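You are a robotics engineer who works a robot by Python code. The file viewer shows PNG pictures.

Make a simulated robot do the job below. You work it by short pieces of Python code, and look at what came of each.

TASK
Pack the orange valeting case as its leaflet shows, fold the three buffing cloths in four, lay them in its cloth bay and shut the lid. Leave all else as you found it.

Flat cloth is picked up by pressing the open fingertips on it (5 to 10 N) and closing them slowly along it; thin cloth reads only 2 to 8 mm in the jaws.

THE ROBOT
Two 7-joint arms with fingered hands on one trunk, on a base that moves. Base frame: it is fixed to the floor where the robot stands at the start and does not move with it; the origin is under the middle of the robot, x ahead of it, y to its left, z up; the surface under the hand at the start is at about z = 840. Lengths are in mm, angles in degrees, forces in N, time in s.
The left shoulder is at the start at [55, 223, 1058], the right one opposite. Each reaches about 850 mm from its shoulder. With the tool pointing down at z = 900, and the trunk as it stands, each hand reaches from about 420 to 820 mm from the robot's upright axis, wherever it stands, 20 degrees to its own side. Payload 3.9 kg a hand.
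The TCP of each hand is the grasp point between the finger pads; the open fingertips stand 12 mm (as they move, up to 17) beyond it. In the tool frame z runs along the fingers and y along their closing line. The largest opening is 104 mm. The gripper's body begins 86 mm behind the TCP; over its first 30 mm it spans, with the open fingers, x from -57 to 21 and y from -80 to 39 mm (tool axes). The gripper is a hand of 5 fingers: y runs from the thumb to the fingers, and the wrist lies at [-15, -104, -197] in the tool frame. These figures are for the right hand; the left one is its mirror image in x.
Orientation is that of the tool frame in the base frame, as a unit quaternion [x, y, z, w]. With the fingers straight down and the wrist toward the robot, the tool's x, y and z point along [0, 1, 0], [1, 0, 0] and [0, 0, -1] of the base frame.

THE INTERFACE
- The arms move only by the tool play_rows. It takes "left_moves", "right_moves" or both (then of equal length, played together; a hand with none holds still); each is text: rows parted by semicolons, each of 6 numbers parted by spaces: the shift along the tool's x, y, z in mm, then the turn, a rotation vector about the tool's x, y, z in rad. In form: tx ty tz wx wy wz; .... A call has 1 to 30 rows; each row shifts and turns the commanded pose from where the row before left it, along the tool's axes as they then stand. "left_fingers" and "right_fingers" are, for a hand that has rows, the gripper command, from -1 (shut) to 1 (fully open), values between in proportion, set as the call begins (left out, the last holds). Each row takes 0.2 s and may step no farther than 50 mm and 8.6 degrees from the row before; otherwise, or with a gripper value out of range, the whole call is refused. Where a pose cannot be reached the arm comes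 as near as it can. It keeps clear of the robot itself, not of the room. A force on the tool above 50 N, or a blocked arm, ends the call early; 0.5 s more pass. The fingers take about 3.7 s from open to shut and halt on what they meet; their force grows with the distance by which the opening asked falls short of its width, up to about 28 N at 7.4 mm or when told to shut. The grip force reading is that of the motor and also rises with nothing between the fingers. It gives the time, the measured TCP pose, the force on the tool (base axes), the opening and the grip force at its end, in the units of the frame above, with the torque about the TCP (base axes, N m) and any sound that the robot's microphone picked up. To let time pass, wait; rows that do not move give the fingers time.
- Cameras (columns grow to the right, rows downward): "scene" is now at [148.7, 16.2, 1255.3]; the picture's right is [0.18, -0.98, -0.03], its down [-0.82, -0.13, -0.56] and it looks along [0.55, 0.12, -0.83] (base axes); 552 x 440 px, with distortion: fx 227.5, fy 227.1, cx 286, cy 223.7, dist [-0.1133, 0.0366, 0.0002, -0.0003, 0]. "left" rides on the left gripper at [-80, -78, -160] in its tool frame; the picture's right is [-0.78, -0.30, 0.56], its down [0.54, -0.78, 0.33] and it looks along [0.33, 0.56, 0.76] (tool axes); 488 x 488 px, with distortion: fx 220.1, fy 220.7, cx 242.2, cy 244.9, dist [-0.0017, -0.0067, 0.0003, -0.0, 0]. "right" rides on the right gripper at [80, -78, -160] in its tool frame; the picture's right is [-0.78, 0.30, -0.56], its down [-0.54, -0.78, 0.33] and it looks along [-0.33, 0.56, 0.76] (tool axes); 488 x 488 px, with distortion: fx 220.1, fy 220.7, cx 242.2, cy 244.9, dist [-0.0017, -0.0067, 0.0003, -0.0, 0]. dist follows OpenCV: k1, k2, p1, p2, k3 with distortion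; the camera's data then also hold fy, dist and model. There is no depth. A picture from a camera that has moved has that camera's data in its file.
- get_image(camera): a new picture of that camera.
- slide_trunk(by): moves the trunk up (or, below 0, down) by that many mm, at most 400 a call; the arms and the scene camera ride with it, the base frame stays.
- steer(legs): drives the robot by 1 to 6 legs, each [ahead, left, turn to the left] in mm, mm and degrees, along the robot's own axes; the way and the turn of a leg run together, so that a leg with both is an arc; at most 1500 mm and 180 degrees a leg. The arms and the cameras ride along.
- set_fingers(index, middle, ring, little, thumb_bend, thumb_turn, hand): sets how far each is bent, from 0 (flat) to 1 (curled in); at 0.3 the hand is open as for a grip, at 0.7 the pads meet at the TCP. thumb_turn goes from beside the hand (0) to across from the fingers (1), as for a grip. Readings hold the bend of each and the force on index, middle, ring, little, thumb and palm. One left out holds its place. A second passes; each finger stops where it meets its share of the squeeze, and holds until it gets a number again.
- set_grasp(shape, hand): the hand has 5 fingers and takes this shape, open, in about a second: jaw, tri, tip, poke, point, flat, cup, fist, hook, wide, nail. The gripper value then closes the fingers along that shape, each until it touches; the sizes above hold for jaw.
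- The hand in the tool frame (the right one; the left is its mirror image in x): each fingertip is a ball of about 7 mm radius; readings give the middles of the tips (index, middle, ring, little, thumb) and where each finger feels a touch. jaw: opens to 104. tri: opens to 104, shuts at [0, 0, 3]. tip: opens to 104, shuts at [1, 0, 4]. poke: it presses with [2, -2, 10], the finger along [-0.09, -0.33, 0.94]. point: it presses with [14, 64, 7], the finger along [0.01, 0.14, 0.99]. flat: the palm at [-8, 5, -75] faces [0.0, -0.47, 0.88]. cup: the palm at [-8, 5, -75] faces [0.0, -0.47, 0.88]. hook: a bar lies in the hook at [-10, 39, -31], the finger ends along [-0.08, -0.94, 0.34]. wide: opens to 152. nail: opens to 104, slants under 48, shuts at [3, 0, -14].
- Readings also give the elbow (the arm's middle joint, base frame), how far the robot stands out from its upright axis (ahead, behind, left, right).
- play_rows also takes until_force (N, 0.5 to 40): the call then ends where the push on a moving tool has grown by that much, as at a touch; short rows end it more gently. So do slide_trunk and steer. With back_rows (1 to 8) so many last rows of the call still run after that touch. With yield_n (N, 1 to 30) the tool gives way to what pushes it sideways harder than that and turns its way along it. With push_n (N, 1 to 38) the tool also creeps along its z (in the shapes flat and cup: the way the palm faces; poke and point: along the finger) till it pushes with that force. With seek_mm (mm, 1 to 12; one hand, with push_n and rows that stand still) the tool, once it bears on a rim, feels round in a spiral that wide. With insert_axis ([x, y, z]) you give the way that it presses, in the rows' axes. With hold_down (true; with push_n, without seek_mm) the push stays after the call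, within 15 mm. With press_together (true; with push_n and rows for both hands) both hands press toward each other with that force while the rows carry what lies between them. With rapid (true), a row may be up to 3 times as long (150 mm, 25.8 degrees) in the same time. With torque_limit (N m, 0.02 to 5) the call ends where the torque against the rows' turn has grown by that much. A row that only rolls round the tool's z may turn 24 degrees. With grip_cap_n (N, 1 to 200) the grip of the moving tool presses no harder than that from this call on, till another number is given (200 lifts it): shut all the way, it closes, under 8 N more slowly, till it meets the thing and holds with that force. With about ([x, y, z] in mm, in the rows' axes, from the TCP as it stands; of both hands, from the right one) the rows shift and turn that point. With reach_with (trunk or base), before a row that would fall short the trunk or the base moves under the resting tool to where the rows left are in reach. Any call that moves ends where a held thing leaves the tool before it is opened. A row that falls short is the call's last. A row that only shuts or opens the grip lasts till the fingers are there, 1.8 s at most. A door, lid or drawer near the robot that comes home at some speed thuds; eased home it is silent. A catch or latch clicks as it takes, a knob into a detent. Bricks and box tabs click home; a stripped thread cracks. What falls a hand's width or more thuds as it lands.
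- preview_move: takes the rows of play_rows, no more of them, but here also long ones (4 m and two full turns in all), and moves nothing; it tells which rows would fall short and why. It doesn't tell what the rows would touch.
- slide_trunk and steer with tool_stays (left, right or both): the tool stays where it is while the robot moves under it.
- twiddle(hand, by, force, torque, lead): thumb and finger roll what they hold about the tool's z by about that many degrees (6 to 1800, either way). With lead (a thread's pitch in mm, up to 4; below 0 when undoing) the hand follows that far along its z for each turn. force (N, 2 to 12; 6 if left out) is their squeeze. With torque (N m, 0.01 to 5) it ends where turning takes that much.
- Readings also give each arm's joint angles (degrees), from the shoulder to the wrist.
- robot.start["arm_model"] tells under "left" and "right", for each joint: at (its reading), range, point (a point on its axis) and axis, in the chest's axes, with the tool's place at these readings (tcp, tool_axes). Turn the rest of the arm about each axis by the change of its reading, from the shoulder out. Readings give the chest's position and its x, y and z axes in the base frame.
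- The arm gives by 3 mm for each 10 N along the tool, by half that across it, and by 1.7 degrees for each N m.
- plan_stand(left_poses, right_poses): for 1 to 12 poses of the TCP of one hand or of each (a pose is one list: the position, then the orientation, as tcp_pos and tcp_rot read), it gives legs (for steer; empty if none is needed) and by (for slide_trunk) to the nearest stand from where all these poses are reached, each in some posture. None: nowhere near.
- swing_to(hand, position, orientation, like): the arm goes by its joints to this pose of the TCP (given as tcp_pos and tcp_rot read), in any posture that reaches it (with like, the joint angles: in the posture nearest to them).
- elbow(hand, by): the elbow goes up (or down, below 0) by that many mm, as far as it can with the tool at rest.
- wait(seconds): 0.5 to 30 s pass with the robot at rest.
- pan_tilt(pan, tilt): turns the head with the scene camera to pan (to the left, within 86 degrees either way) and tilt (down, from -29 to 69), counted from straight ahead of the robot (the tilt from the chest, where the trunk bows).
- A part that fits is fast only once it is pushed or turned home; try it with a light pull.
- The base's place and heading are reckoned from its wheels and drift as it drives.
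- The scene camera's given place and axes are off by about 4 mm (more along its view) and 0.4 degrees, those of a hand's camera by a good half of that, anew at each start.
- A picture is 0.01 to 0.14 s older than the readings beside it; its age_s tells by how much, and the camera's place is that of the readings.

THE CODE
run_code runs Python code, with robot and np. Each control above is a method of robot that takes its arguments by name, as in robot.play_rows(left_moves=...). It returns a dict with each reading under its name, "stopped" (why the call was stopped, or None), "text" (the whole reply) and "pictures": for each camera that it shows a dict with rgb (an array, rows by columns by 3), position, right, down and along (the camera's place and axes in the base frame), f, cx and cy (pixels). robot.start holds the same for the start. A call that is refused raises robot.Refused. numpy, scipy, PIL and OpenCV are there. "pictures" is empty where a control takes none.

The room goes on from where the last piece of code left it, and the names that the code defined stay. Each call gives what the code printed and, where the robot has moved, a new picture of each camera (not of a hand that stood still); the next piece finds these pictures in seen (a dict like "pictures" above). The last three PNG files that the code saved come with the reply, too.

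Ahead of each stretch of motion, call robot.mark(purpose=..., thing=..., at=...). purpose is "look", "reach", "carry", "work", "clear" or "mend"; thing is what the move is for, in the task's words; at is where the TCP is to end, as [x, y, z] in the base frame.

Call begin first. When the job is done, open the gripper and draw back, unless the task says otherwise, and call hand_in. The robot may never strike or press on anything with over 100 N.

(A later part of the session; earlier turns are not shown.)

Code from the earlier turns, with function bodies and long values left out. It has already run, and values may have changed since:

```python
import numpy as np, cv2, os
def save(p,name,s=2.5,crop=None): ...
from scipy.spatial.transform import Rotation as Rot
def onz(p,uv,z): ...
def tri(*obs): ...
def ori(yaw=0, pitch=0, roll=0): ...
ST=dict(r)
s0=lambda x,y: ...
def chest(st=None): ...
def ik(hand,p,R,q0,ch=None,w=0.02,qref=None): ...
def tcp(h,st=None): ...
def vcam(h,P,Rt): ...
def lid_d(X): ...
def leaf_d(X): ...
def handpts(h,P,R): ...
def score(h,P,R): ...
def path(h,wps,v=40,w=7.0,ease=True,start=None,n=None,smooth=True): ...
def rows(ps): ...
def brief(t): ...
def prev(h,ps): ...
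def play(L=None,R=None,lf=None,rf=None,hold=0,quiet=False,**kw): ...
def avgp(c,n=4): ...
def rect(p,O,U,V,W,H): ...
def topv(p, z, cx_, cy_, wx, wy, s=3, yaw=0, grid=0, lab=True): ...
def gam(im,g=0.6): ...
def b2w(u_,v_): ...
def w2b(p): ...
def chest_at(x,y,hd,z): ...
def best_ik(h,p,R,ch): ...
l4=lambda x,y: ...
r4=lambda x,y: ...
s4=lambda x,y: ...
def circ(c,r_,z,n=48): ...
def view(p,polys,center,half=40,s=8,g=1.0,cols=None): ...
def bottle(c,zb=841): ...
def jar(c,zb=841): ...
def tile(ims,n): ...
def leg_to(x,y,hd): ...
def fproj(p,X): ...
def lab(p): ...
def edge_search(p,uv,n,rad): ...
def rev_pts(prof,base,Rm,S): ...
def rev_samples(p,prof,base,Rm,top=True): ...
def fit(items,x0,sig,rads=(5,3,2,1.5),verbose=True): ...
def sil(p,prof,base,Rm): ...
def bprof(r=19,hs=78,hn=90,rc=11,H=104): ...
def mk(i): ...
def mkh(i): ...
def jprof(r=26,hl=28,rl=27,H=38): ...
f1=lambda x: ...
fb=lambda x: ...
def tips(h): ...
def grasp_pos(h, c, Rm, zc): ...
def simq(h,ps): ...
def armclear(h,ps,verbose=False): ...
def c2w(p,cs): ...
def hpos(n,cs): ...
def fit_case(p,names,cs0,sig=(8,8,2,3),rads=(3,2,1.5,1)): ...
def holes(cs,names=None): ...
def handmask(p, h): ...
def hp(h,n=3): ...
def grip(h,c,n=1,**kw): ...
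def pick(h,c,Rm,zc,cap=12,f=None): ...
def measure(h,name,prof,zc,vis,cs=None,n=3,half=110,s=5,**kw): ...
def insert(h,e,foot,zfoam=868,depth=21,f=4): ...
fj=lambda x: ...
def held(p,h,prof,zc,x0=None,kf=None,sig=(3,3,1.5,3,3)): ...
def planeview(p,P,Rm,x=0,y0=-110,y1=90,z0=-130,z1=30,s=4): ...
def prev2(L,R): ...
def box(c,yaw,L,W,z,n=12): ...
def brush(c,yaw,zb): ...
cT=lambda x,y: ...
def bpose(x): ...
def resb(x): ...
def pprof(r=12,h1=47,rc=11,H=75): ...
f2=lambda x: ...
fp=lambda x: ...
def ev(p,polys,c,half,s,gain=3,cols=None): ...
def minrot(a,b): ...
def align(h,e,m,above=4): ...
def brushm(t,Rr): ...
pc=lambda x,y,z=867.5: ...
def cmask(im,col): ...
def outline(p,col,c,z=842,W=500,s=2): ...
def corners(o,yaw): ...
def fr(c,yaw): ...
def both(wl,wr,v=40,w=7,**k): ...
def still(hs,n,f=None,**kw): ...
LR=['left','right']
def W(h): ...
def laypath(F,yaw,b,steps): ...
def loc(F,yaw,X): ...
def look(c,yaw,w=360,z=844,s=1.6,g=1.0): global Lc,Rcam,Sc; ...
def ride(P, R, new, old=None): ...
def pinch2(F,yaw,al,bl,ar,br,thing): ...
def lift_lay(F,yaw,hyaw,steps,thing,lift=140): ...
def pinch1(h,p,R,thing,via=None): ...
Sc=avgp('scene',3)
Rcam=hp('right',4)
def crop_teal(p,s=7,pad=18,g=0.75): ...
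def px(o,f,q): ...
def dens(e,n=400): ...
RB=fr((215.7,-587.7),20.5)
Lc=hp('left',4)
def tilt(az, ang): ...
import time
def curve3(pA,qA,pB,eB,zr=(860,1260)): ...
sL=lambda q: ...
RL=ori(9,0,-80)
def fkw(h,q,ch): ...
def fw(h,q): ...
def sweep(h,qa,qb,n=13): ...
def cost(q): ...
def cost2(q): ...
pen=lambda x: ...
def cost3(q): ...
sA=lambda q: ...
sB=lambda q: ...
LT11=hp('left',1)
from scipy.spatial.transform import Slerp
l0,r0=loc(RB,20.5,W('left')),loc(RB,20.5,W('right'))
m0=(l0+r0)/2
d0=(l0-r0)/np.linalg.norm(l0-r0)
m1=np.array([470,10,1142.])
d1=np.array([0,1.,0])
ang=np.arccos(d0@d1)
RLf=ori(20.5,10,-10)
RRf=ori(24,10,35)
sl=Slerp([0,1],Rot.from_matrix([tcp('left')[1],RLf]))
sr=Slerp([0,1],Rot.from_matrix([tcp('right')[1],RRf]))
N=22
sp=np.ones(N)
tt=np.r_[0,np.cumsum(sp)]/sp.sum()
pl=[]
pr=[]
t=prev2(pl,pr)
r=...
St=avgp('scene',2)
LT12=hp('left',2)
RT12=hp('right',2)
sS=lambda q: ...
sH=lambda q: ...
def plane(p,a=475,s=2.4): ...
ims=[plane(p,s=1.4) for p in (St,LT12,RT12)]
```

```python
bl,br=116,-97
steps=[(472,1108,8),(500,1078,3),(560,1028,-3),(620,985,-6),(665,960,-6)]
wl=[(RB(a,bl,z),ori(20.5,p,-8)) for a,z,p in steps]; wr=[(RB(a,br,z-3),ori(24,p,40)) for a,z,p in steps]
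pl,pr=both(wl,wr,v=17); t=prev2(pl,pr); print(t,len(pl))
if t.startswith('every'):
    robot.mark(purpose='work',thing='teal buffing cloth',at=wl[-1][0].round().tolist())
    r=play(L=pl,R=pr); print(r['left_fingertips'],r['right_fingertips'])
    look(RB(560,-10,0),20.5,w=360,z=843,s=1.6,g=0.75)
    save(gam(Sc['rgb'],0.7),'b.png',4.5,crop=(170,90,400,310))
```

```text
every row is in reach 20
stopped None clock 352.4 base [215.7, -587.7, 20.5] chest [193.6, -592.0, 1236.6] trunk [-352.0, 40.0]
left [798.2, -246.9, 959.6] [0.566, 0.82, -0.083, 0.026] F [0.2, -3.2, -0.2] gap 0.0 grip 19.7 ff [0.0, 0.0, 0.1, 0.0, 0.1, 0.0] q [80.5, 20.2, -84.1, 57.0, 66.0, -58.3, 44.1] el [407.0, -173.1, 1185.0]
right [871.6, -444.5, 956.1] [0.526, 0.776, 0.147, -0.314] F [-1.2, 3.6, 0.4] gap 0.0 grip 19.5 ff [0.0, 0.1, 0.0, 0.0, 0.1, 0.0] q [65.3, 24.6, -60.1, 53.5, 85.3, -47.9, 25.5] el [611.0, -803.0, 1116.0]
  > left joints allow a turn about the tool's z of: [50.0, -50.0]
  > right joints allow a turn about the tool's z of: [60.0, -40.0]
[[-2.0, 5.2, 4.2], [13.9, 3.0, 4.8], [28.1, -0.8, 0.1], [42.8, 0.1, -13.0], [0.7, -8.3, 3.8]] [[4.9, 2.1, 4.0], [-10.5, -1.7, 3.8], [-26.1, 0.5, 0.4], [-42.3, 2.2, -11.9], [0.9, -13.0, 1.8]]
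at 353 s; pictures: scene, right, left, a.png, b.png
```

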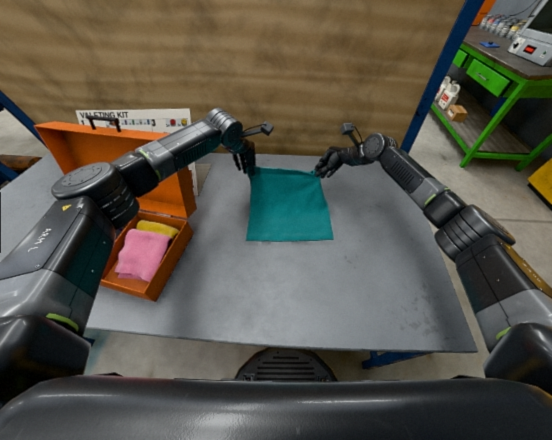

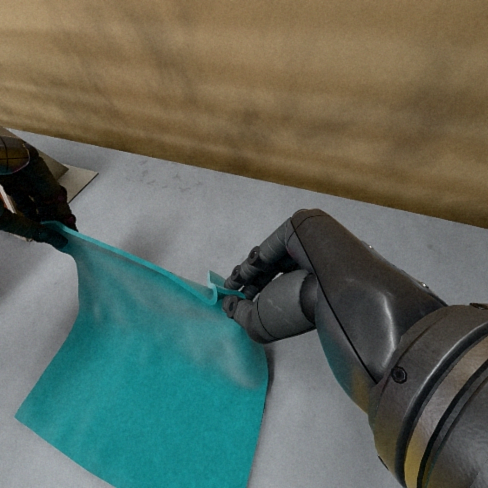

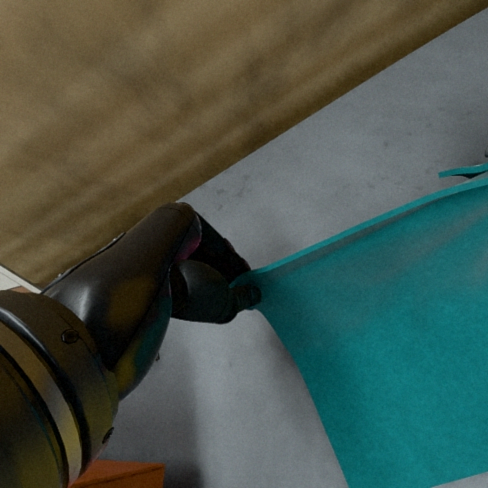

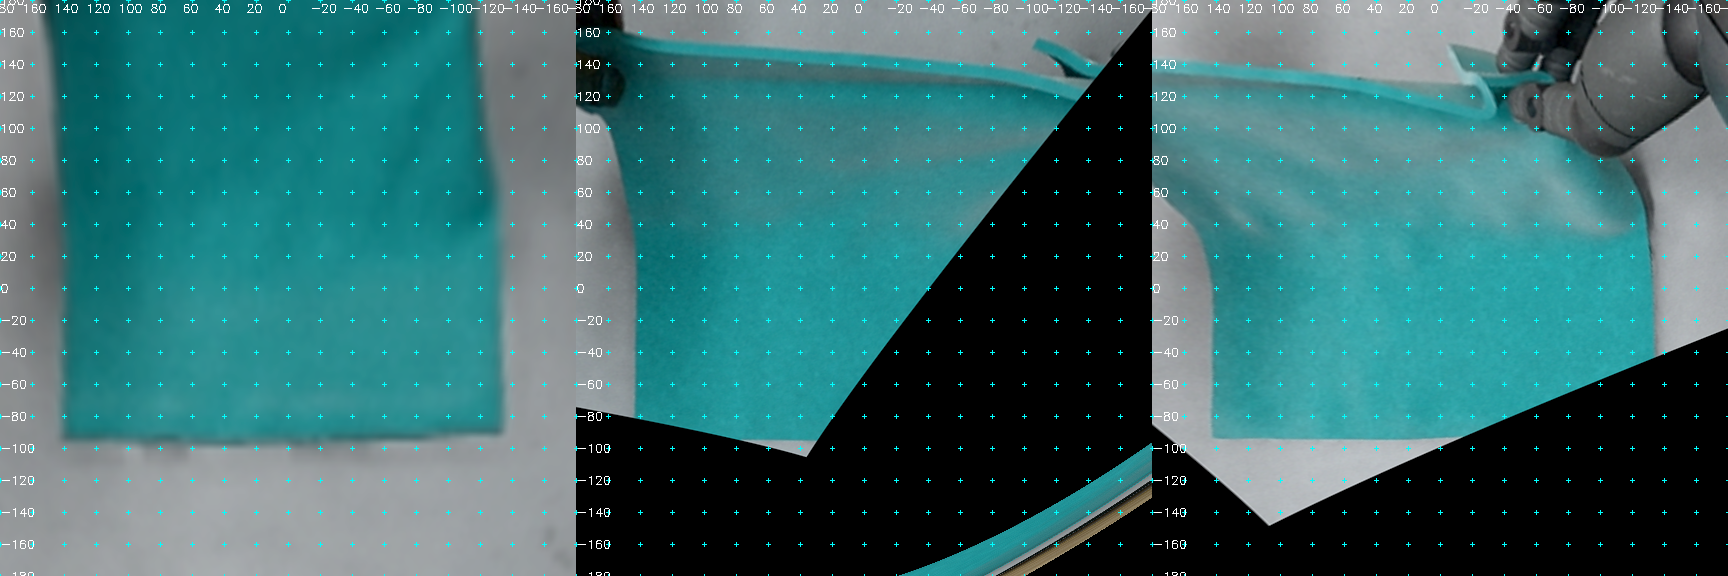

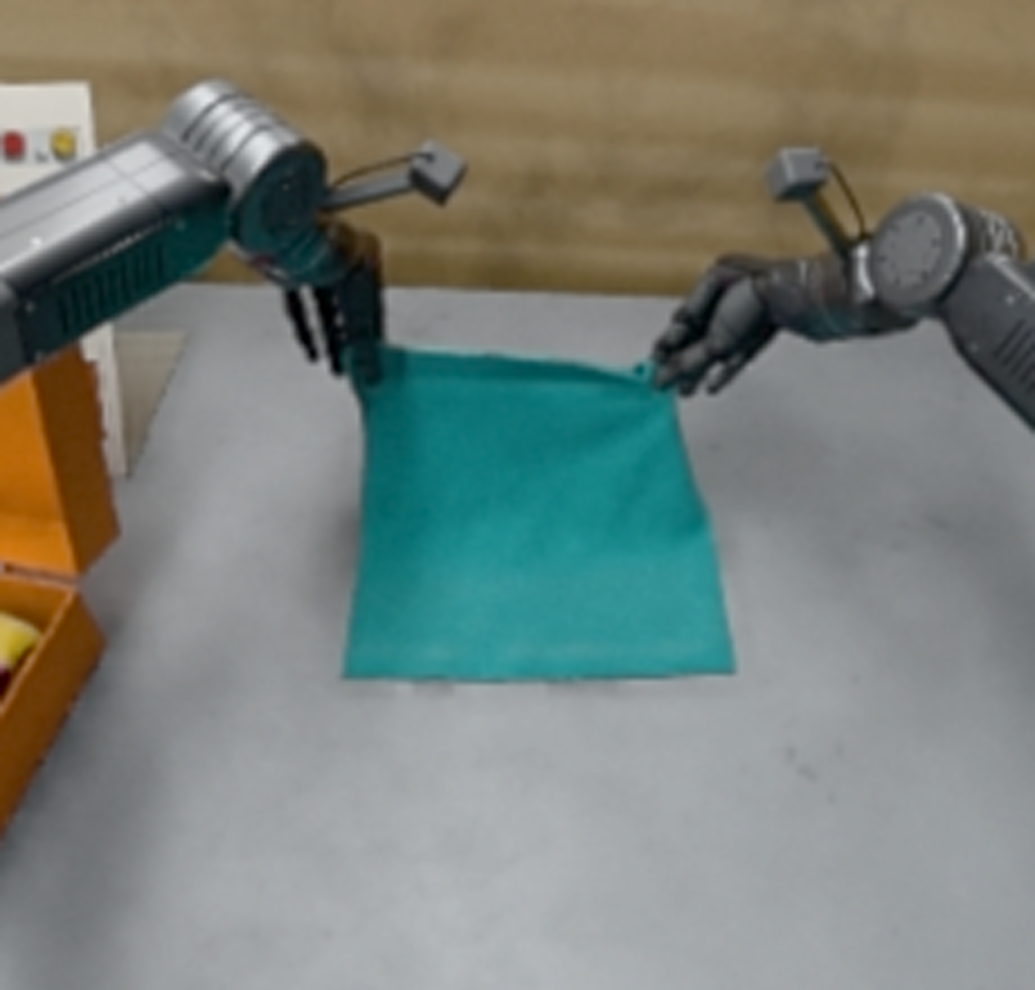

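```python
steps=[(625,966,5),(575,955,16),(530,925,27),(503,891,33),(493,871,35)]
wl=[(RB(a,114.5,z),ori(20.5,p,-8)) for a,z,p in steps]; wr=[(RB(a-2,-94.5,z),ori(24,p,rl)) for (a,z,p),rl in zip(steps,(39,37,35,33,32))]
pl,pr=both(wl,wr,v=16); t=prev2(pl,pr); print(t,len(pl))
for h,w_ in (('left',wl),('right',wr)):
    print(h,[(w_[-1][0]+w_[-1][1]@np.array(x))[2].round(0) for x in ST[h+'_fingertips']])
if t.startswith('every'):
    robot.mark(purpose='work',thing='teal buffing cloth',at=wl[-1][0].round().tolist())
    r=play(L=pl,R=pr); print(r['left_fingertips'],r['right_fingertips'])
    look(RB(530,-10,0),20.5,w=360,z=846,s=1.6,g=0.75)
    save(gam(Lc['rgb'],0.65),'b.png',3.2,crop=(170,150,488,420))
    save(gam(Rcam['rgb'],0.7),'c.png',3.2,crop=(0,150,318,420))
```

```text
every row is in reach 17
left [np.float64(871.0), np.float64(867.0), np.float64(867.0), np.float64(877.0), np.float64(863.0)]
right [np.float64(872.0), np.float64(863.0), np.float64(860.0), np.float64(862.0), np.float64(863.0)]
stopped None clock 356.2 base [215.7, -587.7, 20.5] chest [190.5, -593.0, 1238.3] trunk [-352.0, 40.0]
left [637.0, -308.1, 871.6] [0.561, 0.768, 0.211, 0.225] F [0.2, -3.0, -0.2] gap 0.0 grip 20.6 ff [0.1, 0.1, 0.0, 0.1, 0.1, 0.0] q [49.6, 41.7, -93.6, 109.9, -28.6, -65.3, 107.3] el [261.0, -112.0, 1069.0]
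right [707.7, -506.4, 872.0] [0.429, 0.815, 0.384, -0.064] F [-0.6, 3.4, 0.6] gap 0.0 grip 20.5 ff [0.0, 0.0, 0.0, 0.0, 0.0, 0.0] q [8.9, 34.6, -35.8, 102.8, 0.5, -13.1, 59.6] el [421.0, -933.0, 968.0]
  > left joints allow a turn about the tool's z of: [320.0, -130.0]
  > right joints allow a turn about the tool's z of: [80.0, -290.0]
[[-2.0, 5.2, 4.2], [13.7, 2.2, 5.0], [28.1, -0.8, 0.1], [42.8, 0.1, -13.0], [0.7, -8.3, 3.8]] [[6.2, 3.5, 5.0], [-12.5, -0.6, 4.6], [-26.1, 0.5, 0.4], [-42.3, 2.2, -11.9], [2.2, -11.7, 2.4]]
at 356 s; pictures: scene, right, left, a.png, b.png, c.png
```

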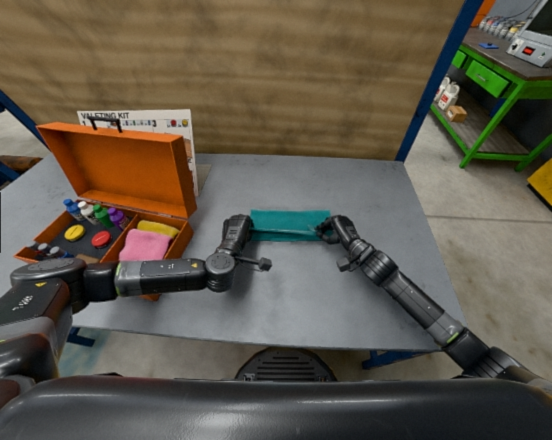

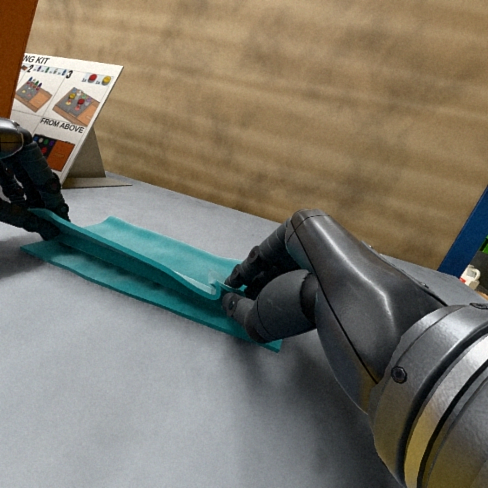

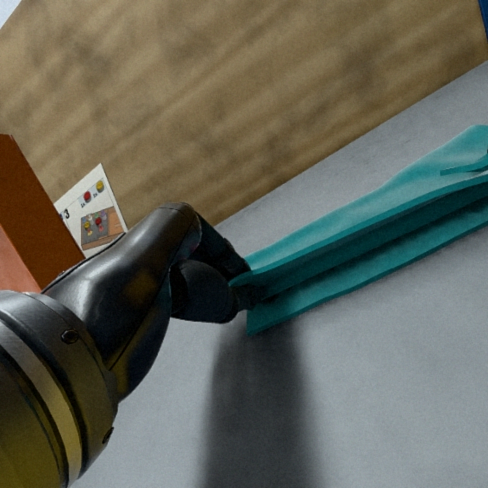

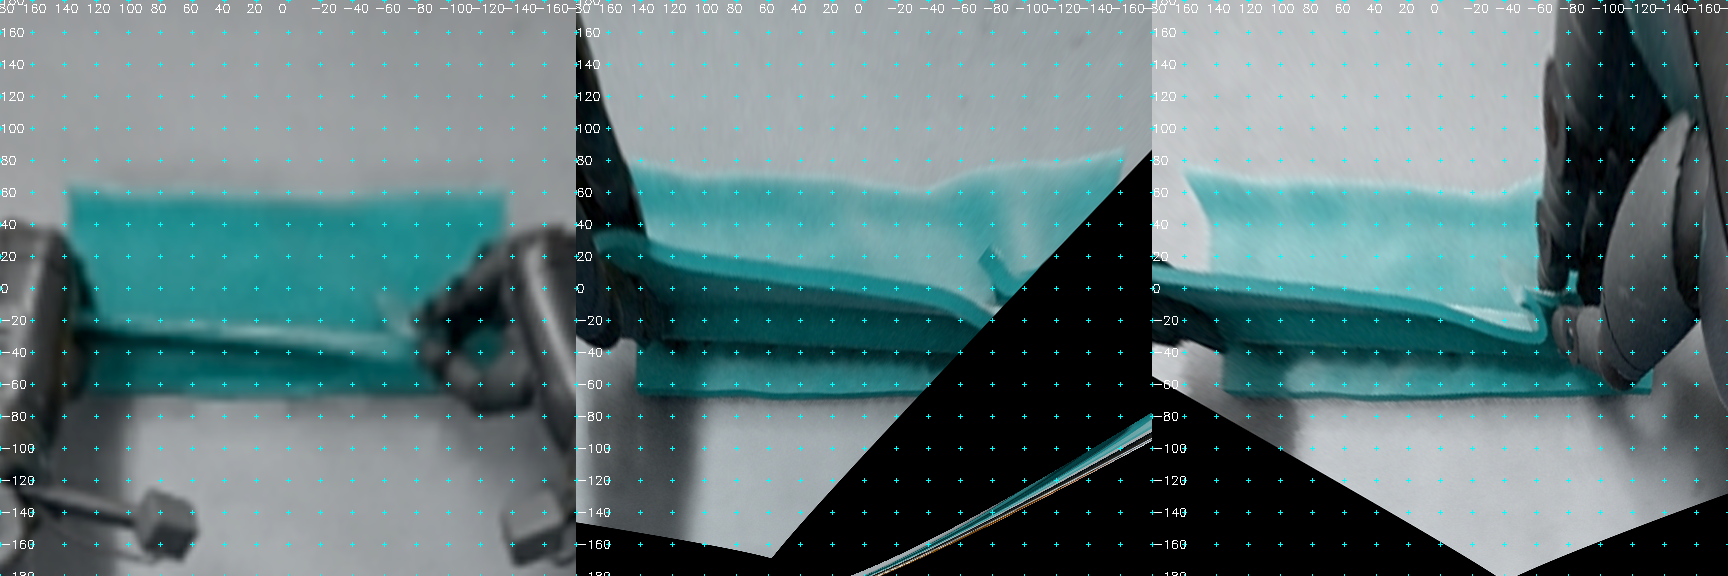

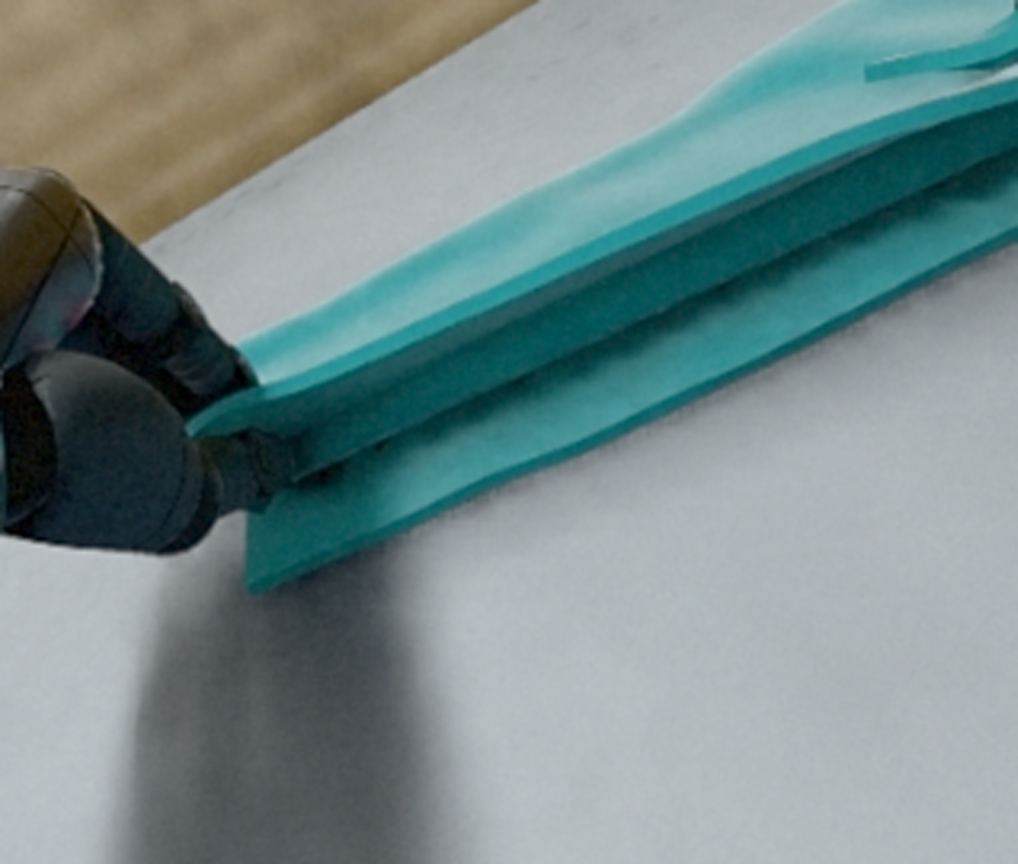

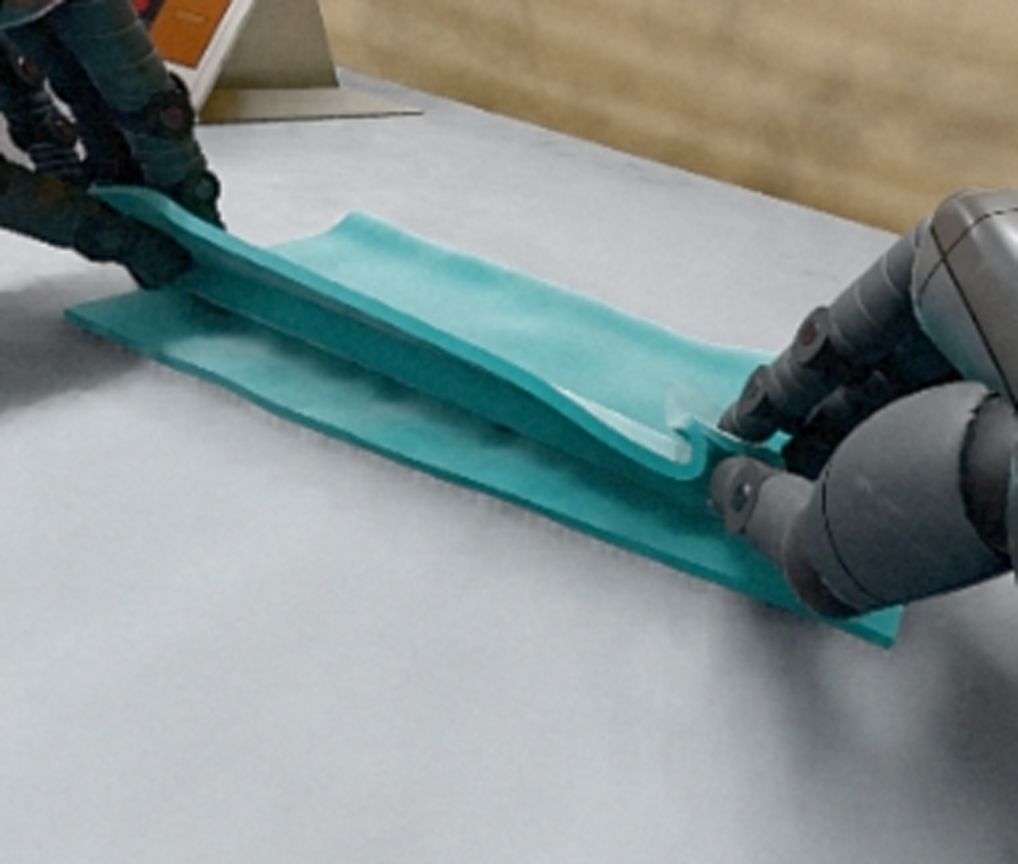

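```python
sL=lambda q:px((170,150),3.2,q); sR=lambda q:px((0,150),3.2,q)
for nm,ob in (('topL',[(Lc,sL((190,428))),(Rcam,sR((92,190)))]),('botL',[(Lc,sL((250,588))),(Rcam,sR((66,315)))]),('flap',[(Lc,sL((866,70))),(Rcam,sR((672,388)))])):
    X,e=tri(*ob); print(nm,loc(RB,20.5,X).round(0),e)
E=curve3(Rcam,[sR(q) for q in [(160,200),(250,255),(350,305),(450,352),(530,385),(600,430)]],Lc,[sL(q) for q in [(190,428),(250,396),(300,385),(450,315),(600,243),(750,172),(850,130),(950,100),(1018,85)]],zr=(845,920))
for x in E: print('edge',loc(RB,20.5,x[:3]).round(1),x[3].round(2))
# side edge of the top layer (left), right camera + plane b=const
def onb(p,uv,b):
    o=loc(RB,20.5,np.array(p['position'])); X=loc(RB,20.5,np.array(onz(p,uv,800)).ravel()); t=(b-o[1])/(X[1]-o[1]); return o+t*(X-o)
for q in [(355,212),(345,220),(320,236),(270,250),(170,290),(66,315)]: print(q,onb(Rcam,sR(q),130).round(1))
save(gam(Sc['rgb'],0.6),'a.png',9,crop=(230,195,355,255))
save(gam(Rcam['rgb'],0.6),'b.png',9,crop=(10,190,140,270))
```

```text
topL [477. 122. 886.] [2.69, 2.16]
botL [472. 134. 840.] [1.08, 0.91]
flap [512. -60. 866.] [1.8, 1.38]
edge [483.3 105.5 884. ] 0.05
edge [463.8  46.7 888.7] 0.04
edge [449.7   0.4 894. ] 0.1
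edge [455.3 -22.8 887.5] 0.12
edge [466.8 -37.7 878.7] 0.12
edge [471.  -56.4 870.3] 1.32
(355, 212) [582.8 130.  854.5]
(345, 220) [577.2 130.  851.7]
(320, 236) [564. 130. 847.]
(270, 250) [540.2 130.  846.2]
(170, 290) [500.7 130.  840.4]
(66, 315) [468.8 130.  841.5]
at 356 s; pictures: a.png, b.png
```

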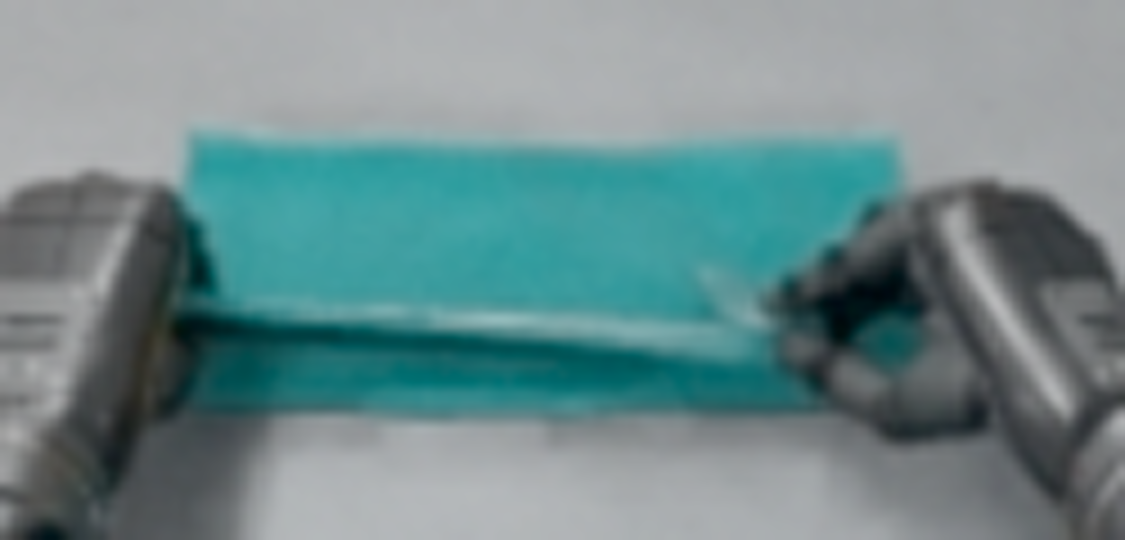

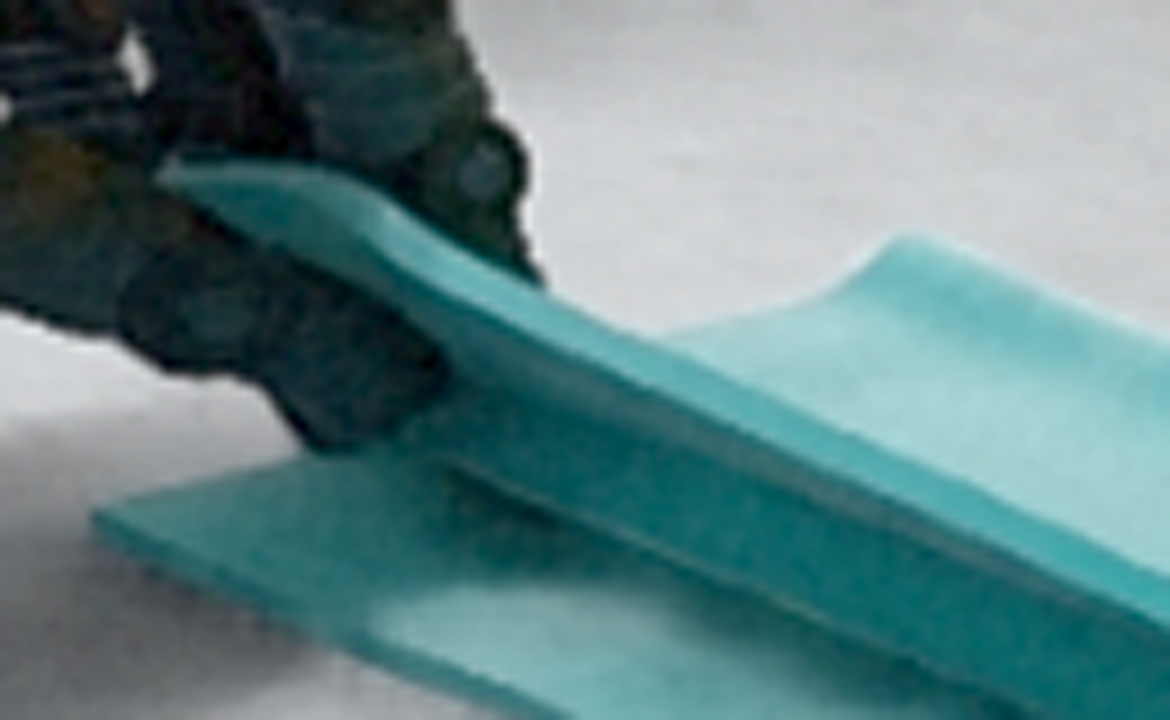

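```python
steps=[(520,905,30),(572,950,20),(585,952,18),(552,925,27),(523,891,33),(511,871,35)]
wl=[(RB(a,114,z),ori(20.5,p,-8)) for a,z,p in steps]; wr=[(RB(a-1,-93,z),ori(24,p,33)) for (a,z,p) in steps]
pl,pr=both(wl,wr,v=18); t=prev2(pl,pr); print(t,len(pl))
if t.startswith('every'):
    robot.mark(purpose='work',thing='teal buffing cloth',at=wl[-1][0].round().tolist())
    r=play(L=pl,R=pr); print(r['left_fingertips'],r['right_fingertips'])
    look(RB(530,-10,0),20.5,w=360,z=846,s=1.6,g=0.75)
    save(gam(Lc['rgb'],0.65),'b.png',3.2,crop=(170,150,488,420))
    save(gam(Rcam['rgb'],0.7),'c.png',3.2,crop=(0,150,318,420))
```

```text
every row is in reach 17
stopped None clock 359.9 base [215.7, -587.7, 20.5] chest [190.8, -592.9, 1237.4] trunk [-352.0, 40.0]
left [654.9, -300.9, 870.4] [0.558, 0.77, 0.207, 0.228] F [-0.4, -1.1, 0.1] gap 0.0 grip 19.8 ff [0.0, 0.1, 0.0, 0.1, 0.2, 0.0] q [50.1, 40.7, -91.9, 106.6, -27.2, -62.4, 107.3] el [267.0, -115.0, 1068.0]
right [727.3, -496.0, 871.2] [0.428, 0.814, 0.387, -0.069] F [-0.5, 1.6, 0.9] gap 0.0 grip 19.4 ff [0.0, 0.1, 0.1, 0.0, 0.0, 0.0] q [13.4, 33.8, -38.0, 98.5, 2.4, -11.9, 59.8] el [439.0, -922.0, 969.0]
  > left joints allow a turn about the tool's z of: [320.0, -140.0]
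  > right joints allow a turn about the tool's z of: [80.0, -290.0]
[[-2.0, 5.2, 4.2], [13.7, 2.2, 5.0], [28.1, -0.8, 0.1], [42.8, 0.1, -13.0], [0.7, -8.3, 3.8]] [[6.2, 3.5, 5.0], [-12.5, -0.6, 4.6], [-26.1, 0.5, 0.4], [-42.3, 2.2, -11.9], [2.2, -11.7, 2.4]]
at 360 s; pictures: scene, right, left, a.png, b.png, c.png
```

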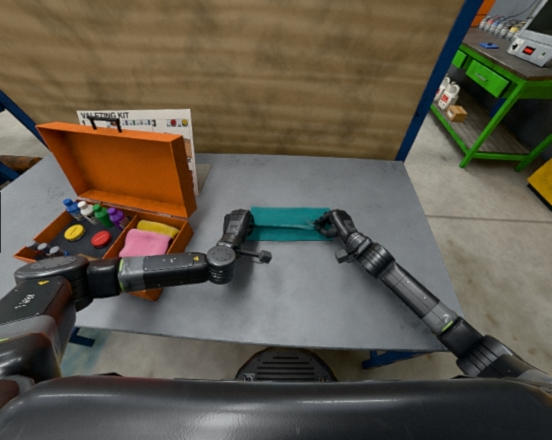

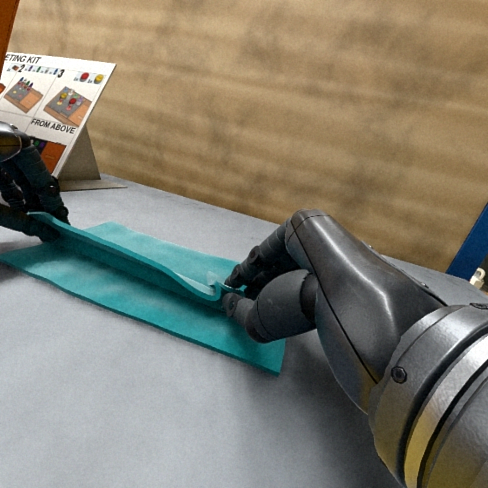

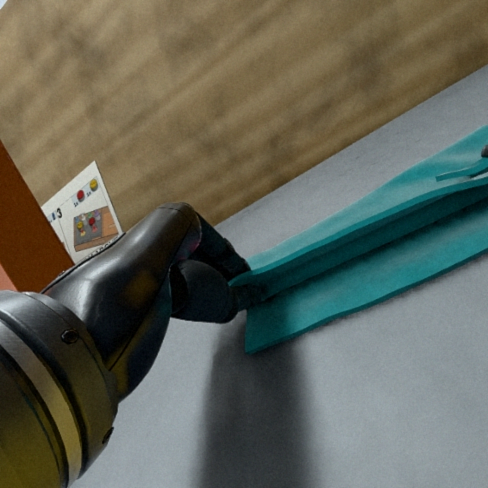

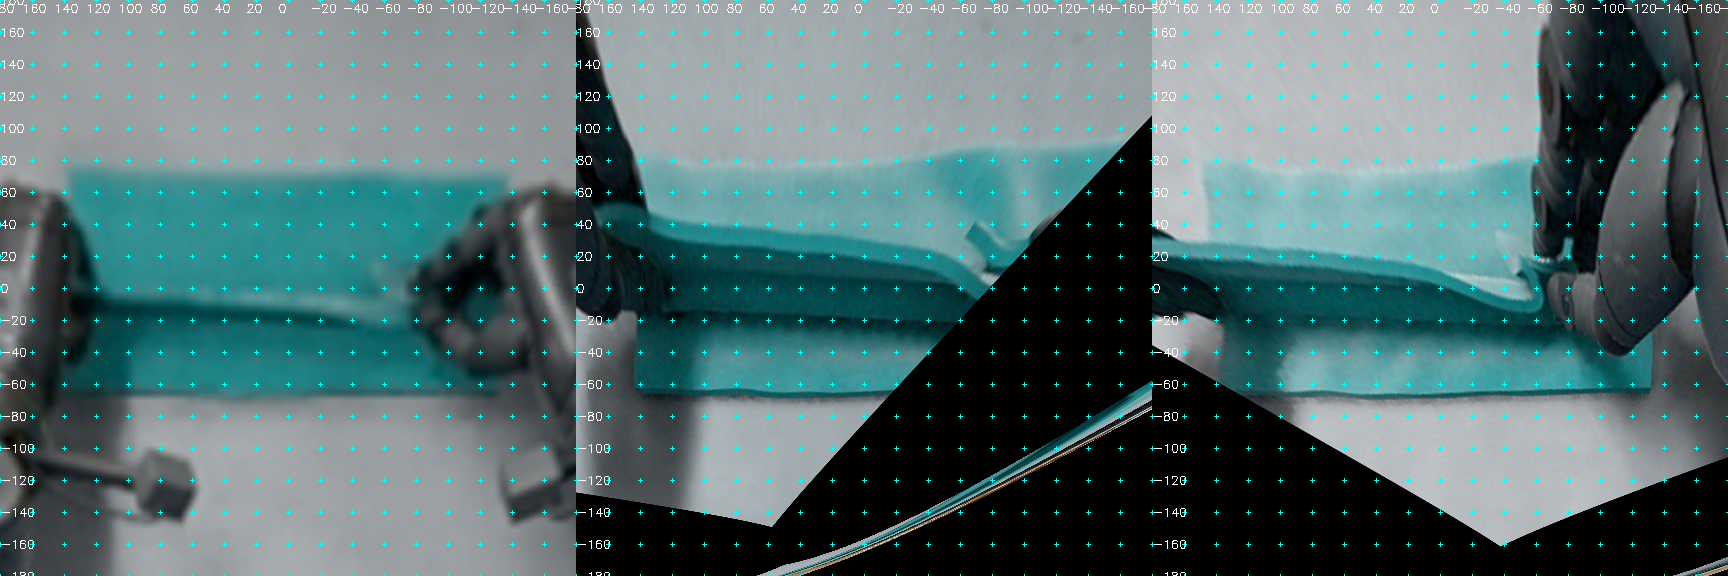

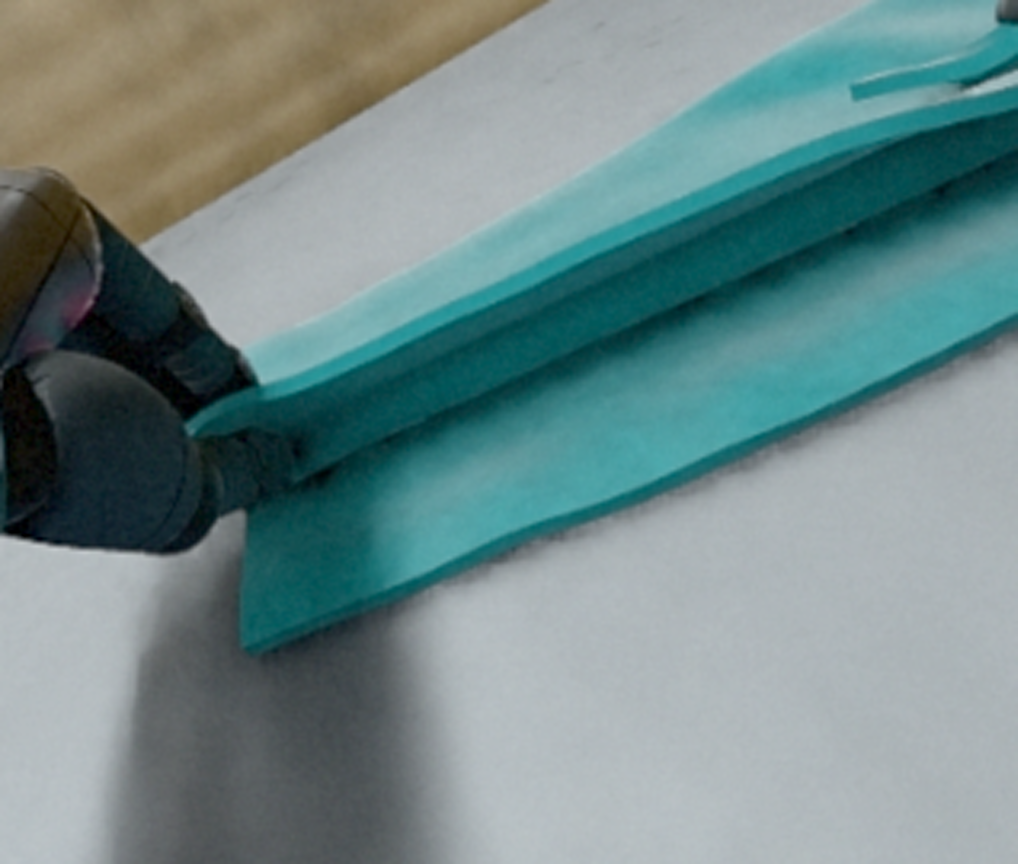

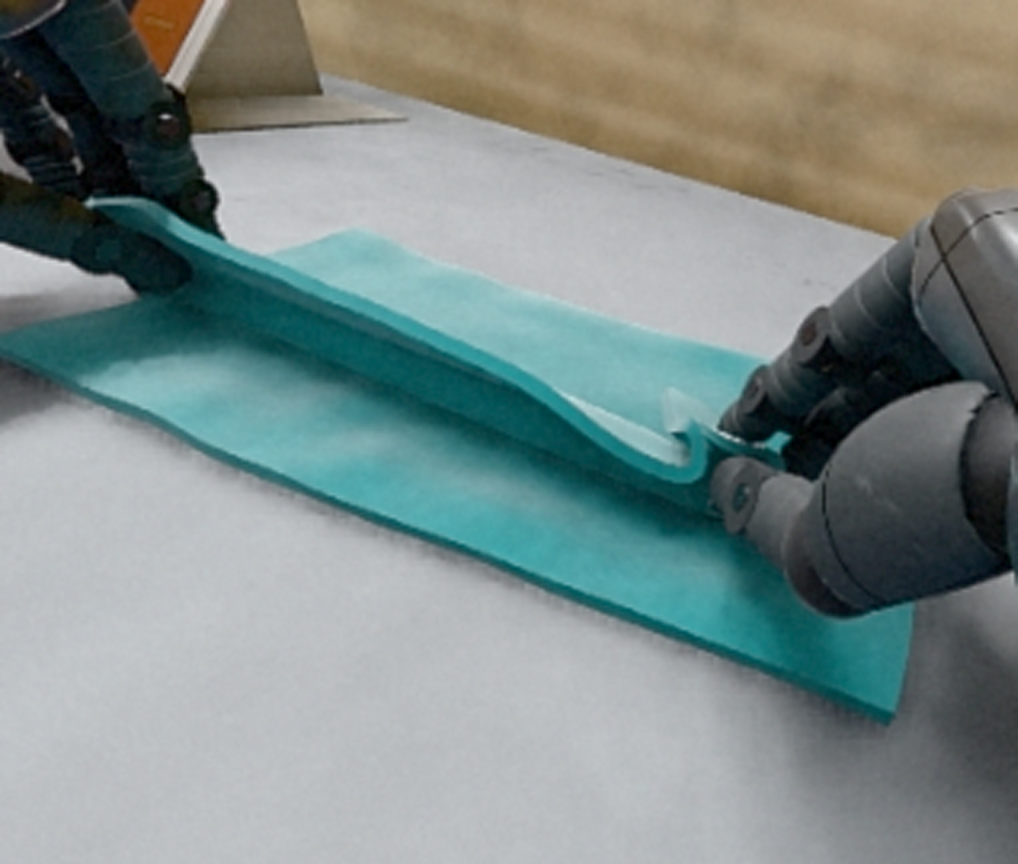

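```python
robot.mark(purpose='clear',thing='teal buffing cloth',at=RB(440,165,945).round().tolist())
still(LR,1,f=-0.4)
wl=[(RB(486,124,873),None),(RB(458,145,886),ori(20.5,28,-5)),(RB(448,160,945),ori(15,15,0))]
wr=[(RB(486,-108,874),None),(RB(458,-140,890),ori(24,28,25)),(RB(448,-200,960),ori(22,15,10))]
pl,pr=both(wl,wr,v=20); t=prev2(pl,pr); print(t,len(pl))
r=play(L=pl,R=pr)
look(RB(530,-10,0),20.5,w=360,z=846,s=1.6,g=0.75)
save(gam(np.hstack([Lc['rgb'],Rcam['rgb']]),0.7),'b.png',1.8)
```

```text
left [655.3, -301.2, 870.8] gap 30.9 grip 0.0 ff [0.0, 0.1, 0.0, 0.0, 0.0, 0.0] F [-0.9, 0.4, 0.1] tips [-5.7, 23.2, 3.9] [11.3, 22.7, 3.8] [0.6, -24.4, 3.3]
right [727.0, -495.2, 871.1] gap 30.1 grip 0.0 ff [0.1, 0.0, 0.1, 0.1, 0.0, 0.0] F [-0.1, 0.2, 0.4] tips [6.1, 22.8, 4.1] [-11.2, 23.5, 4.1] [-0.2, -22.3, 3.6]
t 361.8  []
every row is in reach 12
stopped None clock 364.3 base [215.7, -587.7, 20.5] chest [190.7, -593.1, 1236.8] trunk [-352.0, 40.0]
left [579.6, -280.5, 944.8] [0.601, 0.788, 0.105, 0.078] F [-1.1, 0.4, -0.1] gap 30.9 grip 0.0 ff [0.1, 0.0, 0.0, 0.0, 0.0, 0.0] q [65.9, 52.8, -89.9, 127.9, 14.4, -71.6, 82.9] el [245.0, -69.0, 1149.0]
right [705.3, -619.6, 960.0] [0.542, 0.825, 0.158, 0.001] F [-0.1, 0.1, 0.1] gap 30.1 grip 0.1 ff [0.0, 0.0, 0.0, 0.1, 0.1, 0.0] q [22.3, 54.7, -35.5, 128.8, 23.0, -63.3, 57.8] el [480.0, -1001.0, 1059.0]
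  > left joints allow a turn about the tool's z of: [60.0, -90.0]
  > right joints allow a turn about the tool's z of: [60.0, -230.0]
at 364 s; pictures: scene, right, left, a.png, b.png
```

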